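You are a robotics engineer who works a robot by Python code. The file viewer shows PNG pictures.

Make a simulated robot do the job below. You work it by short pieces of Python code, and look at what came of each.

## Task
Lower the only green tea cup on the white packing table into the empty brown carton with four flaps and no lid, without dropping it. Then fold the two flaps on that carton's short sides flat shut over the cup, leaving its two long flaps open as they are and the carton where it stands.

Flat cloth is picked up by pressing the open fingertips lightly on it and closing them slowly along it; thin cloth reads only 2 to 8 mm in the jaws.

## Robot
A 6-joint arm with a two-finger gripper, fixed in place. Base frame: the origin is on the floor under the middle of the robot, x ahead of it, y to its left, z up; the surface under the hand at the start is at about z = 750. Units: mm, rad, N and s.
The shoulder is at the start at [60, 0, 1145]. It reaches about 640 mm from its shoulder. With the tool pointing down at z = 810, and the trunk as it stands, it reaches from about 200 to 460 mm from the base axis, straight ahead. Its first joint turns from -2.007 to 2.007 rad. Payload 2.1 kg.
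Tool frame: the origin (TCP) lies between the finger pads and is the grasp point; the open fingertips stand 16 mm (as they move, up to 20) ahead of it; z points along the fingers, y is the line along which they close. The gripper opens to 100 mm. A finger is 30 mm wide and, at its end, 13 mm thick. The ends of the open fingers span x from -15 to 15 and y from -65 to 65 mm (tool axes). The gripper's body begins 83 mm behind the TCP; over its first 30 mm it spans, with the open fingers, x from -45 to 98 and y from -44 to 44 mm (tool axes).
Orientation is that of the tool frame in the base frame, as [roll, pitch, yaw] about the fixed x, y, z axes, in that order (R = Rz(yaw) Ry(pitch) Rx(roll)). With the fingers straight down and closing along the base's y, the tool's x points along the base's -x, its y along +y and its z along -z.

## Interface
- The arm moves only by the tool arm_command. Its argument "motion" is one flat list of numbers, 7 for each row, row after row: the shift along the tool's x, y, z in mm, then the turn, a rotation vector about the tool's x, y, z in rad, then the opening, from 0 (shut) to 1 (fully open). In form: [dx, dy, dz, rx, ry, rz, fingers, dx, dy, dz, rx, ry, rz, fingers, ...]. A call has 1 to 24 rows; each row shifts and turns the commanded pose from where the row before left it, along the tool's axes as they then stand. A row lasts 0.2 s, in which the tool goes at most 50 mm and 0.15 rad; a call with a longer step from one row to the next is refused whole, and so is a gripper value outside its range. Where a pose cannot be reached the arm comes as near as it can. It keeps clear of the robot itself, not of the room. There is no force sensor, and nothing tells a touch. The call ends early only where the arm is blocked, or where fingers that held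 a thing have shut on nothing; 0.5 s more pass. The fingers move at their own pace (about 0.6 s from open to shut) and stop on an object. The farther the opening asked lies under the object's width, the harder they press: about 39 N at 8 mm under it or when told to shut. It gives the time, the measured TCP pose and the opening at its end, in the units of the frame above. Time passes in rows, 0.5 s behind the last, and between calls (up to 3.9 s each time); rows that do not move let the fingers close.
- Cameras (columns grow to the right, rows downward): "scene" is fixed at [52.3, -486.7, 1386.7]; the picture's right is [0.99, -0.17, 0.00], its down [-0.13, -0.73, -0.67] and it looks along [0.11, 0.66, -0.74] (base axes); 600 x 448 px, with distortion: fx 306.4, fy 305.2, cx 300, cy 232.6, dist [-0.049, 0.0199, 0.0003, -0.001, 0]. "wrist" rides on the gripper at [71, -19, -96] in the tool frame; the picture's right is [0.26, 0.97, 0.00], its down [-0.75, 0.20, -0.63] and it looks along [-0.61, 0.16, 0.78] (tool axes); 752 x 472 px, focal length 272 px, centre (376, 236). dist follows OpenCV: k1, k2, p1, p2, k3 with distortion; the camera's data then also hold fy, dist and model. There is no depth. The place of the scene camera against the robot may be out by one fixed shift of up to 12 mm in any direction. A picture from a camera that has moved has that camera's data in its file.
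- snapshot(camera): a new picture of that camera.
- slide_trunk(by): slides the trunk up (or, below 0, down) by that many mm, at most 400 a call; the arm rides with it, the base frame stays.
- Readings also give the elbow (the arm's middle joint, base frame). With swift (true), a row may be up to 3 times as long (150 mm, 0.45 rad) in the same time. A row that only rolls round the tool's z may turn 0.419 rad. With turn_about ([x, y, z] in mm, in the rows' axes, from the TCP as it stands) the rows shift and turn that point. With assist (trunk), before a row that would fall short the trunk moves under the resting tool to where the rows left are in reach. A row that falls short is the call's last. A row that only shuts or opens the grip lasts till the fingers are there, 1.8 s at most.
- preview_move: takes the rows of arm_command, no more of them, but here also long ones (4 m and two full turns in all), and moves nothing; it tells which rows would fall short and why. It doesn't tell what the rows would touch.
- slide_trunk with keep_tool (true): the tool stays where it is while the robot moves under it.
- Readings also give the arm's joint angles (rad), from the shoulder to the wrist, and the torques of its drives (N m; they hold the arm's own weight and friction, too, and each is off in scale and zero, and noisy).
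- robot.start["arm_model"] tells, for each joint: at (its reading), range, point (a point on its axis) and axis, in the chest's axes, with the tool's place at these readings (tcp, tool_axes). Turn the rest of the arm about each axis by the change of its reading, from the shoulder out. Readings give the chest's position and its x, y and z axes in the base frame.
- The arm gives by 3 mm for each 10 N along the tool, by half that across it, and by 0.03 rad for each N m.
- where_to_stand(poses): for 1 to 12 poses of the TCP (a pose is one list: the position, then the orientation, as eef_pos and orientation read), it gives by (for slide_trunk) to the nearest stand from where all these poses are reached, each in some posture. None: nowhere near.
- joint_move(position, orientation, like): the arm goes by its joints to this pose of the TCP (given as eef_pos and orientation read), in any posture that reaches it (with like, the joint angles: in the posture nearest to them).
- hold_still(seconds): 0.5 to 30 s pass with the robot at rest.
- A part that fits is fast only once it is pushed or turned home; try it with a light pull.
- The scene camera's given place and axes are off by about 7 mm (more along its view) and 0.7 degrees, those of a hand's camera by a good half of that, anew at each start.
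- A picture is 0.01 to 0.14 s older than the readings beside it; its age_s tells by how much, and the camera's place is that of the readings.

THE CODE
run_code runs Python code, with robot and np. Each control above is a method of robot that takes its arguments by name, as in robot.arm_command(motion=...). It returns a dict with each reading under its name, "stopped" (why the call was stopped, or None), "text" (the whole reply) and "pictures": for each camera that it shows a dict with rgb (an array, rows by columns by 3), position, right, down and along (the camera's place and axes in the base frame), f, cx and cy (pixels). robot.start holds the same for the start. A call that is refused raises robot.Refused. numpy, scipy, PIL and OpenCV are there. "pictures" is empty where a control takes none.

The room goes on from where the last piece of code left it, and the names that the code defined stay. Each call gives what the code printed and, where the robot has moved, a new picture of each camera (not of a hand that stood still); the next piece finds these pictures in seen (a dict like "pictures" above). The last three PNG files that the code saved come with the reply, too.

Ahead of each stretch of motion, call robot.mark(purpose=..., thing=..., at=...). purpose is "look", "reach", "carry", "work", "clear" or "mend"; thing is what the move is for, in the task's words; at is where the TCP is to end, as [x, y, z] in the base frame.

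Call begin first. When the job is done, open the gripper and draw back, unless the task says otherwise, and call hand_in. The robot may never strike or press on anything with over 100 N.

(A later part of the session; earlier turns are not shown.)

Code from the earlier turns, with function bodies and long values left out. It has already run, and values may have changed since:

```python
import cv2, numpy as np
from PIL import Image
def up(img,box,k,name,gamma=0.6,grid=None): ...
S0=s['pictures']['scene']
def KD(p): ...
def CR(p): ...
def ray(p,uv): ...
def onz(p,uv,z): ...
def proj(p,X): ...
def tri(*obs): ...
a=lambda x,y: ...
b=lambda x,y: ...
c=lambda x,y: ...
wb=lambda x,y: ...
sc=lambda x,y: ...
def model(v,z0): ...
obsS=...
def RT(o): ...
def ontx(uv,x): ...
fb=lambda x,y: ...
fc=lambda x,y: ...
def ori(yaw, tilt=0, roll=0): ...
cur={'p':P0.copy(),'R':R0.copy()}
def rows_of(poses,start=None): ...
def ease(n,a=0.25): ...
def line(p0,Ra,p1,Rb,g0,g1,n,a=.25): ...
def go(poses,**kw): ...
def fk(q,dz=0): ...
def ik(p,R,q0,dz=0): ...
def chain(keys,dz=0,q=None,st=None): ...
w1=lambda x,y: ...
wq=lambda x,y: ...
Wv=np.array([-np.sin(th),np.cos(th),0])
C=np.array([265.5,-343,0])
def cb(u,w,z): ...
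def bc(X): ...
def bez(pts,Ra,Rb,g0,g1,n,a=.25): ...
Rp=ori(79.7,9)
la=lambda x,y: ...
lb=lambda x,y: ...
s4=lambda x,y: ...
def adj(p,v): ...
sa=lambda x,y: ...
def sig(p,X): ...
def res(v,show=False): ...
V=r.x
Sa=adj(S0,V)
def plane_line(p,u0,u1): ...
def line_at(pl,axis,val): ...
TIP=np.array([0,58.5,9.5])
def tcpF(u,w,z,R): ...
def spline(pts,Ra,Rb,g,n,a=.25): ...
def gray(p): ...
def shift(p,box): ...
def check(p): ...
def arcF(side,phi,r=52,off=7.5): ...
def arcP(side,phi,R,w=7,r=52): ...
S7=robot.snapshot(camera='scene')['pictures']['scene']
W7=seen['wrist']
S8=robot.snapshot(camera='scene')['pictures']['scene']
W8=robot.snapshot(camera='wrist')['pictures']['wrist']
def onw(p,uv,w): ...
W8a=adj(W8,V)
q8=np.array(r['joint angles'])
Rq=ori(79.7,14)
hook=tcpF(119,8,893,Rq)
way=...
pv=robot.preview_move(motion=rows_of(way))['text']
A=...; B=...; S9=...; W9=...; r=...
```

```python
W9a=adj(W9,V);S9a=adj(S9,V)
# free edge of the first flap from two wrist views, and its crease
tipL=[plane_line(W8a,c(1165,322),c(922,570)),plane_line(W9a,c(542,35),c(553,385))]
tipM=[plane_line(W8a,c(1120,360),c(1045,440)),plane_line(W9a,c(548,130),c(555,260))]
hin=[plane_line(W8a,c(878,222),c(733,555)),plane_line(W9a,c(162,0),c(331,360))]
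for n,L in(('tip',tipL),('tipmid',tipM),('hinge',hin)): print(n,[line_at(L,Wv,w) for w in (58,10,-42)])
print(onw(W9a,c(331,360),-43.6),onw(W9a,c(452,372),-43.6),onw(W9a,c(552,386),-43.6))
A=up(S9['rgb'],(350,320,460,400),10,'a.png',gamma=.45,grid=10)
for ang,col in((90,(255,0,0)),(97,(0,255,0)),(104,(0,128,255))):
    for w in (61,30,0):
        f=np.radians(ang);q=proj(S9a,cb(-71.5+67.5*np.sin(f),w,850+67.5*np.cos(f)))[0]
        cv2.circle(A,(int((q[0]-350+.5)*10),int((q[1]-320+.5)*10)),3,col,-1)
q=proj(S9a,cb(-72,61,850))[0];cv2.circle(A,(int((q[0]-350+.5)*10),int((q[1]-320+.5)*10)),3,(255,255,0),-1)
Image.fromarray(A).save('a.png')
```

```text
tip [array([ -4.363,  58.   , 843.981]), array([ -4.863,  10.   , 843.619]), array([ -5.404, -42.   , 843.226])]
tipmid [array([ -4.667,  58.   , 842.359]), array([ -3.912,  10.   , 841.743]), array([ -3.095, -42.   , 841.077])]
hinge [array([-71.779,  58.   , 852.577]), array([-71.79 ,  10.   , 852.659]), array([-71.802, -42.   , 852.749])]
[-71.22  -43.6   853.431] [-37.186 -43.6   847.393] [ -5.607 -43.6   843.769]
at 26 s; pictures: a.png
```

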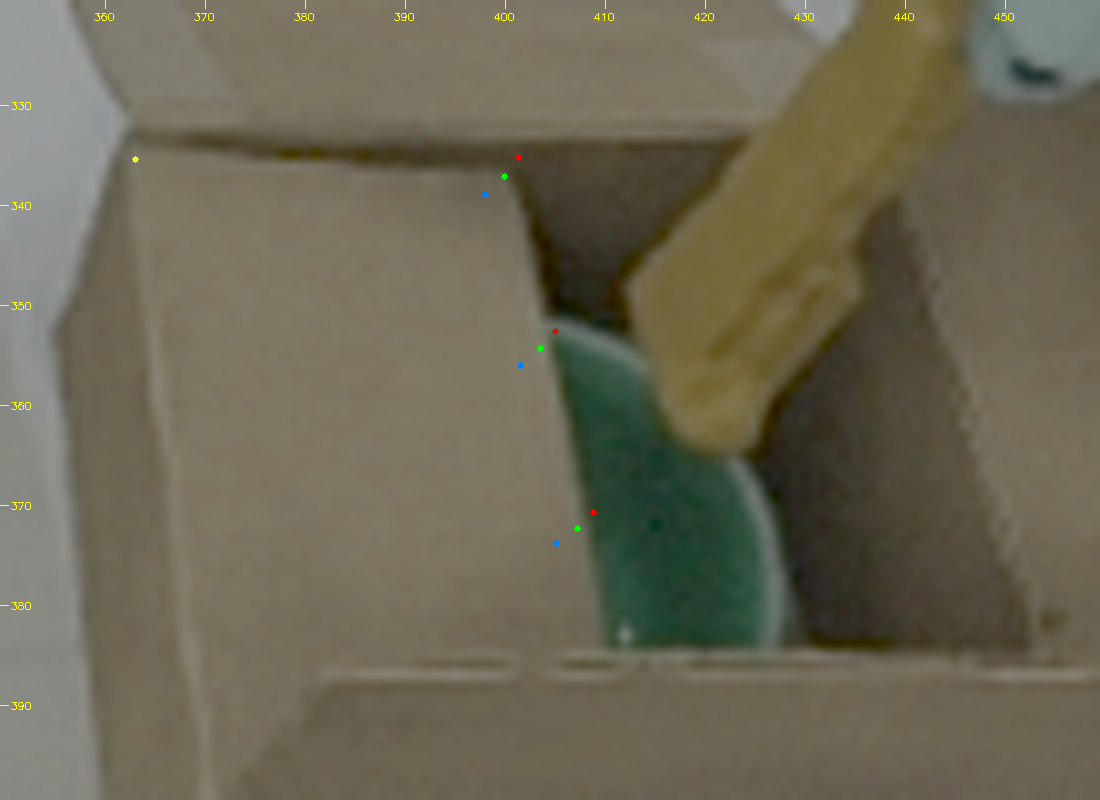

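```python
def edgeF(phi):
    f=np.radians(phi);return 66-69*np.sin(f)+11.3,848.5+69*np.cos(f)-15
Rm=ori(79.7,12)
endp=arcP(1,88.5,Rp,r=53)
robot.mark(purpose='work',thing='short flap of the carton farther from the robot',at=endp.tolist())
way=spline([cur['p']]+[tcpF(edgeF(f)[0],8,edgeF(f)[1],Rm) for f in (-30,-20,-10,0,7)],Rq,Rm,1,7)
r=go(way)
S10=robot.snapshot(camera='scene')['pictures']['scene'];check(S10)
sh=[shift(S10,bx) for bx in ((354,408,368,423),(432,409,448,423))]
if max(abs(v) for q in sh for v in q[:2])<1.2:
    way=spline([cur['p']]+[arcP(1,f,Rp,w=7.5,r=53) for f in (18,30,42,54,66,78,88.5)],Rm,Rp,1,10,a=.3)
    r=go(way)
S11=robot.snapshot(camera='scene')['pictures']['scene'];check(S11)
A=up(S10['rgb'],(315,290,515,430),4,'a.png',gamma=.45,grid=10);B=up(S11['rgb'],(315,290,515,430),4,'a.png',gamma=.45,grid=10)
Image.fromarray(np.hstack([A,B])).save('a.png')
W11=robot.snapshot(camera='wrist')['pictures']['wrist']
up(W11['rgb'],(0,0,752,472),2,'b.png',gamma=.45,grid=50)
```

```text
time: 27.5
eef_pos: [277.2, -334.5, 911.9]
orientation: [3.139, 0.208, 1.391]
grip_width: 99.8
joint angles: [0.913, 0.721, 0.0, 1.206, -0.171, 1.079, 0.908]
joint torques: [0.12, -7.15, 0.13, -3.19, -0.16, -0.08, -0.05]
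elbow: [164.0, -132.9, 1170.1]
joints allow a turn about the tool's z of: [2.094, -3.84]
trunk travel left (down, up): [-660.0, 330.0]
chest position: [0.7, -0.3, 1024.2]
chest axes: [[1.0, 0.0, 0.0001], [0.0, 1.0, 0.0], [-0.0001, 0.0, 1.0]]
stopped None err [-0.307  0.544  0.622] [ 0.001 -0.003  0.001]
{'bln': (0.125, 0.0, 1.0), 'brn': (0.0, 0.0, 1.0), 'Llf': (0.0, 0.125, 1.0), 'Lln': (3.25, 5.0, 0.54)}
time: 29.8
eef_pos: [223.5, -324.8, 867.5]
orientation: [3.136, 0.157, 1.387]
grip_width: 99.8
joint angles: [1.047, 0.646, 0.0, 1.562, -0.134, 0.815, 0.794]
joint torques: [-0.37, -6.63, 0.13, -2.92, -0.16, -0.12, 0.01]
elbow: [140.4, -134.6, 1180.8]
joints allow a turn about the tool's z of: [2.094, -3.665]
trunk travel left (down, up): [-660.0, 330.0]
chest position: [0.8, -0.3, 1024.2]
chest axes: [[1.0, 0.0, 0.0], [0.0, 1.0, 0.0], [0.0, 0.0, 1.0]]
stopped None err [0.949 1.262 0.732] [-0.001 -0.005 -0.003]
{'bln': (0.125, 0.0, 1.0), 'brn': (-0.25, 0.125, 1.0), 'Llf': (-0.75, -0.125, 0.95), 'Lln': (-0.5, -6.125, 0.63)}
at 30 s; pictures: scene, wrist, a.png, b.png
```

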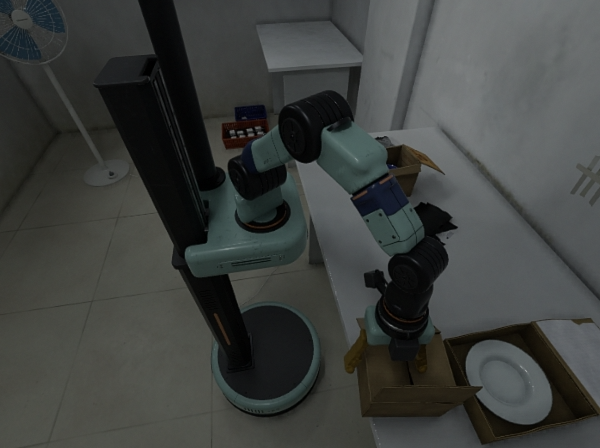

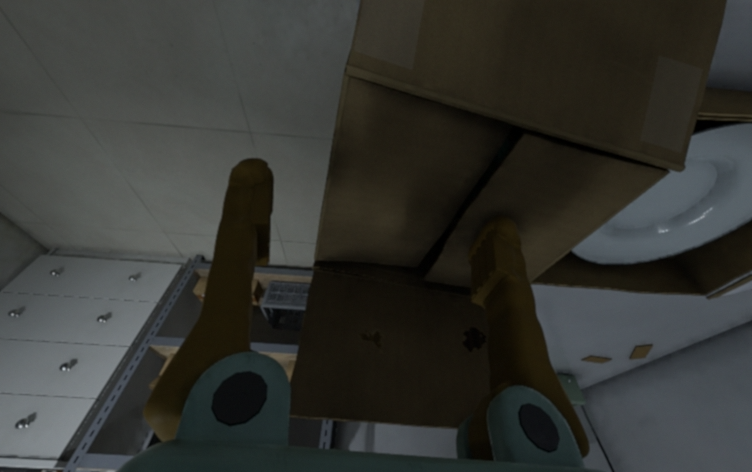

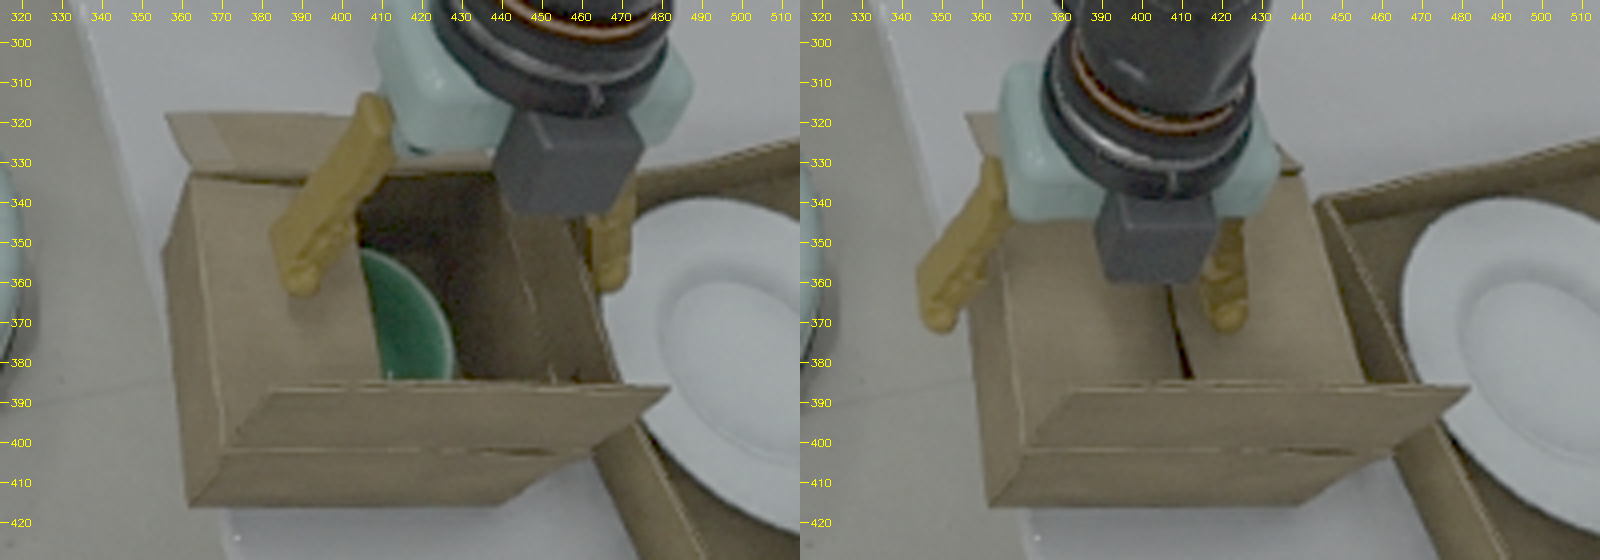

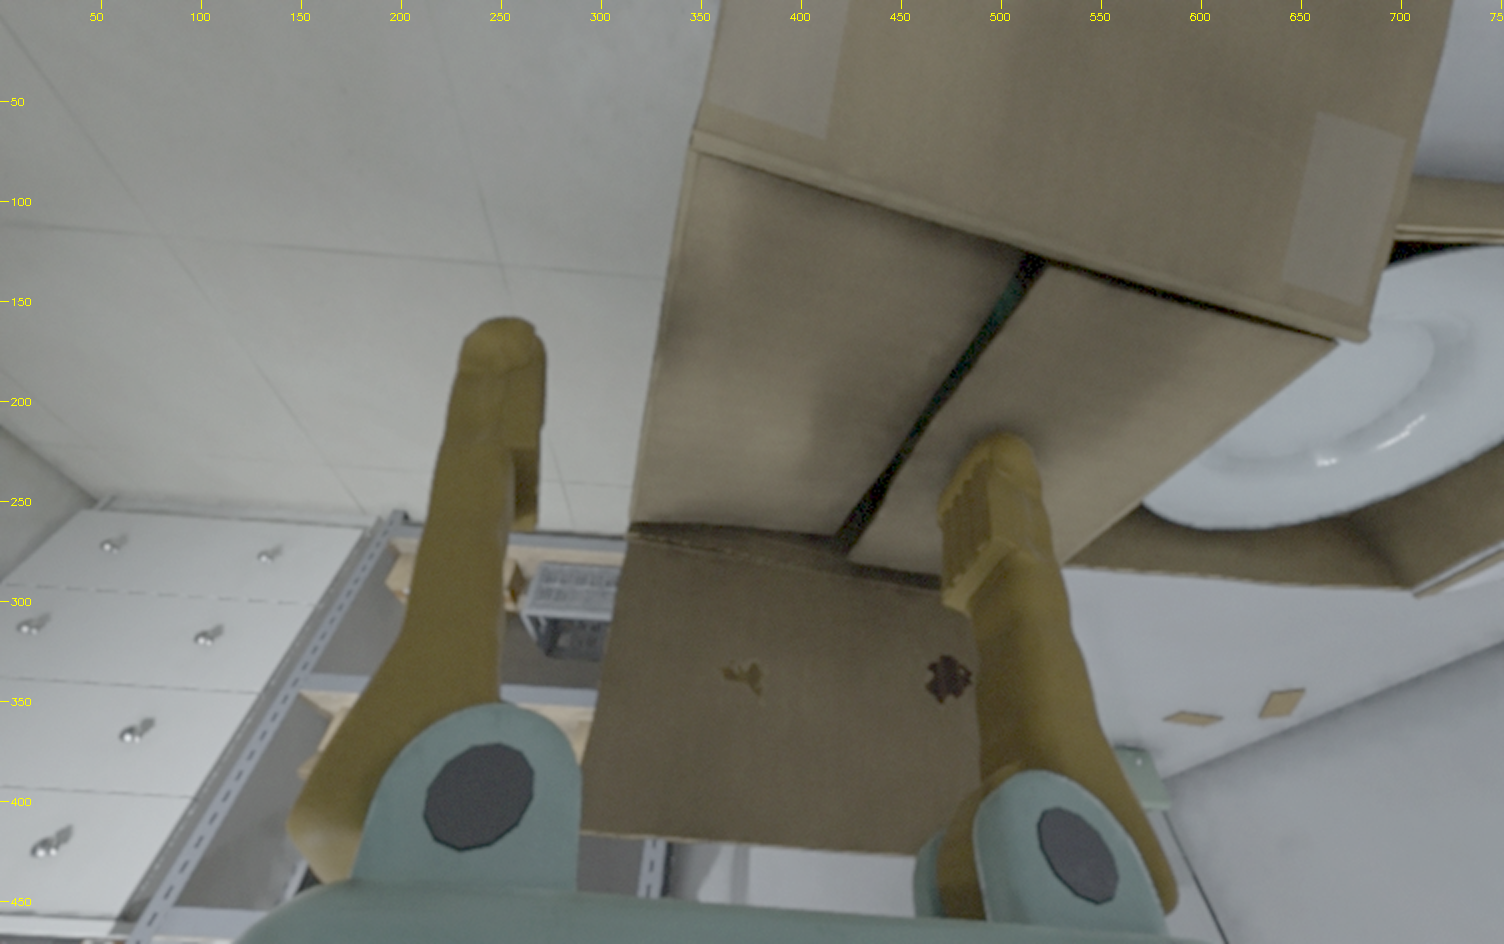

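```python
W11a=adj(W11,V)
for n,q in dict(hingeL=(632,522),tipL=(833,535),tipR=(846,560),midR=(942,575)).items(): print(n,onw(W11a,c(*q),-43.8))
away=cb(-40,75,1000)
robot.mark(purpose='clear',thing='carton',at=away.tolist())
way=bez([cur['p'],cur['p']+[0,0,70],away],Rp,Rp,1,1,8)
r=go(way)
S12=robot.snapshot(camera='scene')['pictures']['scene'];check(S12)
W12=robot.snapshot(camera='wrist')['pictures']['wrist']
A=up(S0['rgb'],(330,290,600,448),3,'a.png',gamma=.45,grid=20);B=up(S12['rgb'],(330,290,600,448),3,'a.png',gamma=.45,grid=20)
Image.fromarray(np.hstack([A,B])).save('a.png')
up(W12['rgb'],(250,60,600,300),4,'b.png',gamma=.45,grid=20)
```

```text
hingeL [-72.31  -43.8   851.585]
tipL [ -5.497 -43.8   841.96 ]
tipR [ -1.573 -43.8   851.283]
midR [ 33.799 -43.8   850.285]
time: 31.9
eef_pos: [238.8, -260.8, 999.6]
orientation: [3.136, 0.157, 1.387]
grip_width: 99.8
joint angles: [0.888, 0.278, 0.0, 1.489, -0.122, 1.271, 0.895]
joint torques: [0.44, -5.26, 0.16, -3.09, -0.07, -0.06, -0.05]
elbow: [115.3, -67.7, 1228.3]
joints allow a turn about the tool's z of: [2.094, -3.84]
trunk travel left (down, up): [-660.0, 330.0]
chest position: [0.8, -0.3, 1024.2]
chest axes: [[1.0, 0.0, 0.0], [0.0, 1.0, 0.0], [0.0, 0.0, 1.0]]
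stopped None err [-0.755  1.257 -0.4  ] [-0.001 -0.005 -0.003]
{'bln': (0.125, 0.0, 1.0), 'brn': (-0.25, 0.125, 1.0), 'Llf': (0.0, 0.0, 0.99), 'Lln': (0.625, -7.125, 0.62)}
at 32 s; pictures: scene, wrist, a.png, b.png
```

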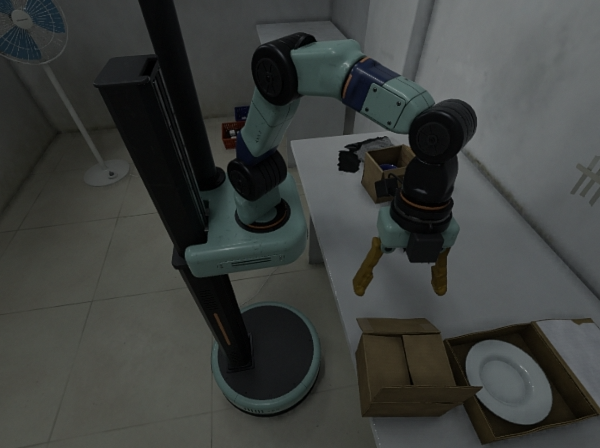

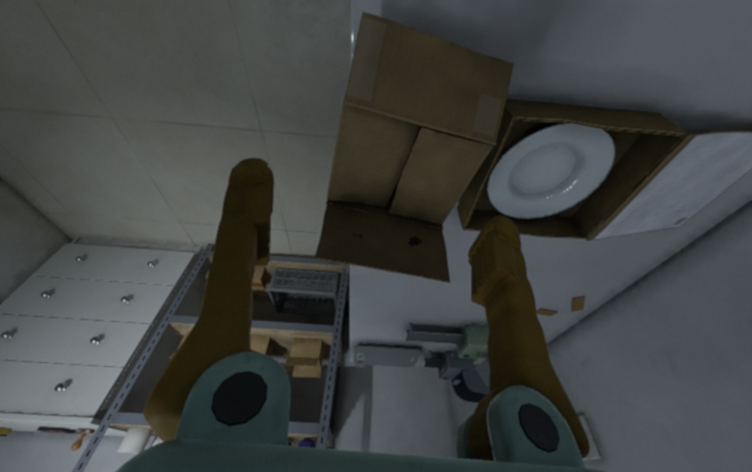

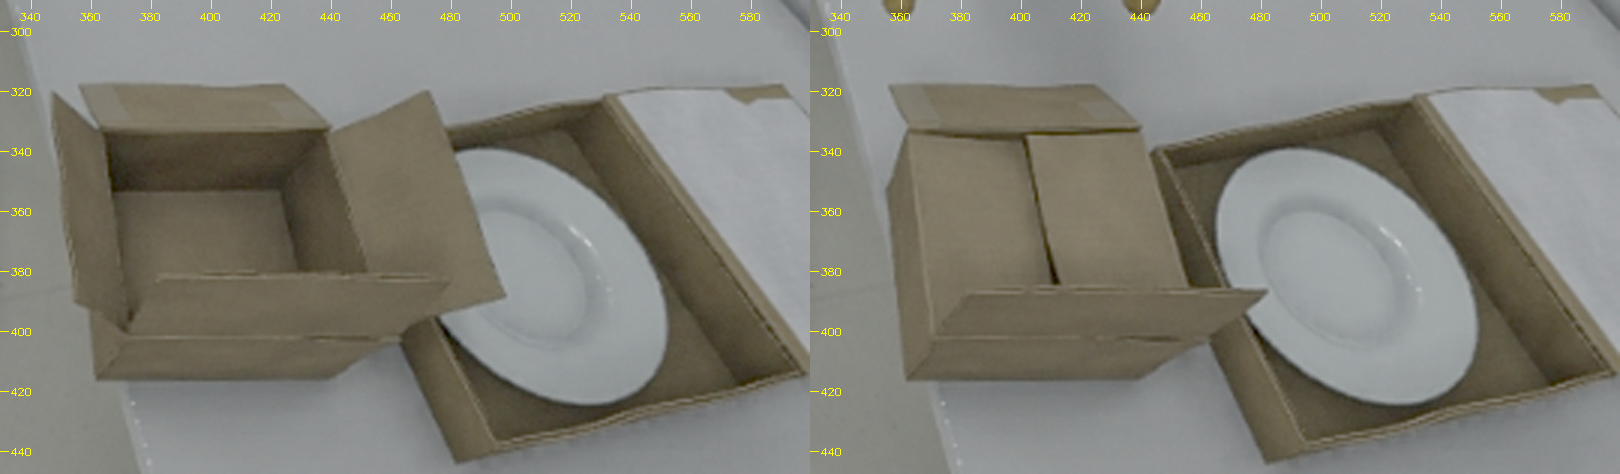

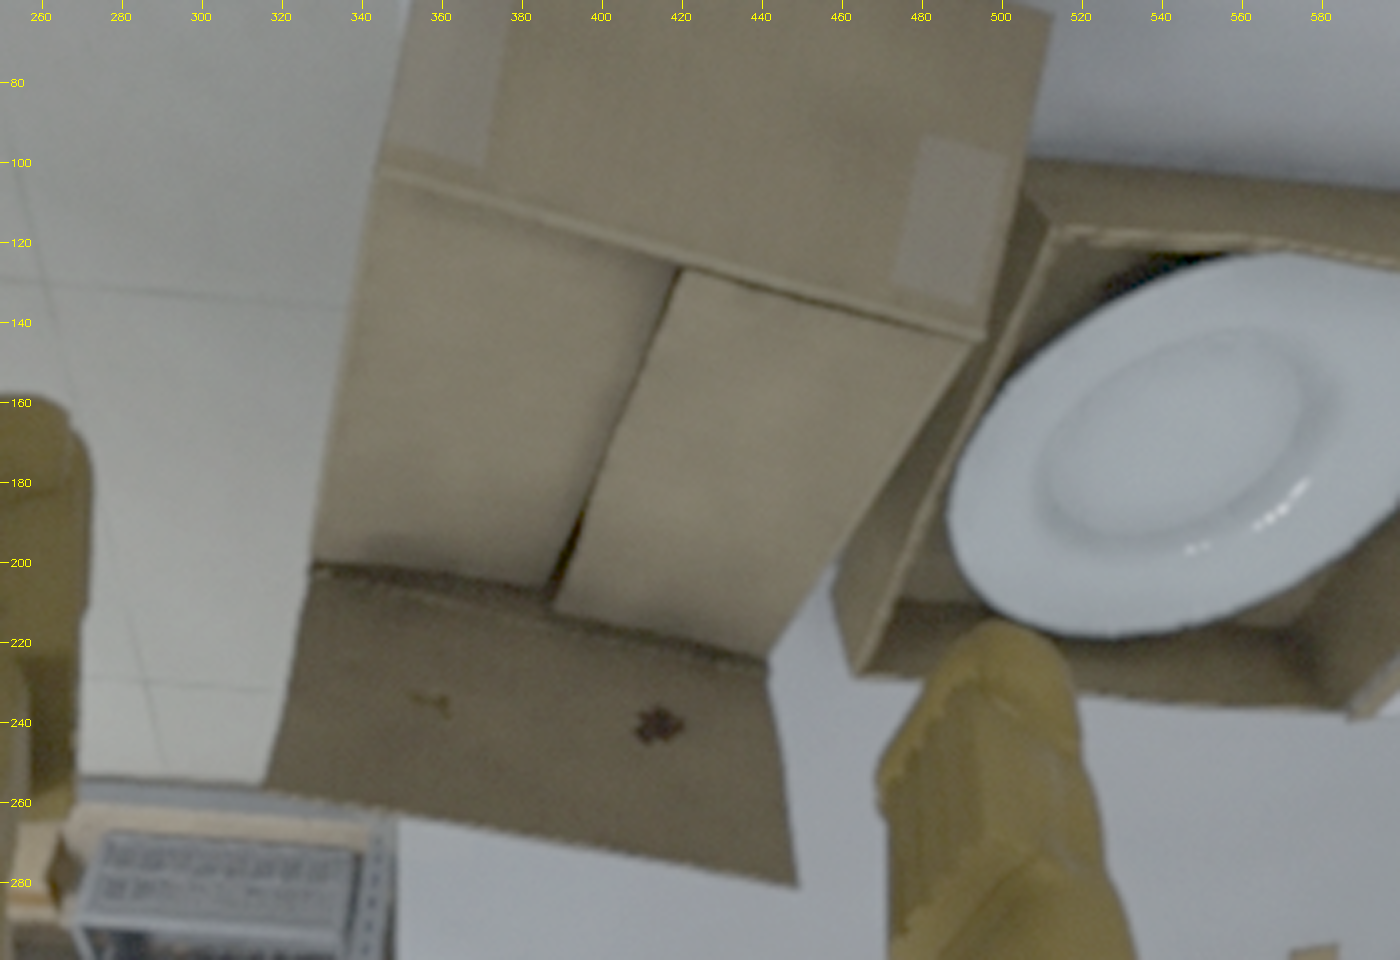

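Request:
hand_in()

```text
Handed in.
```

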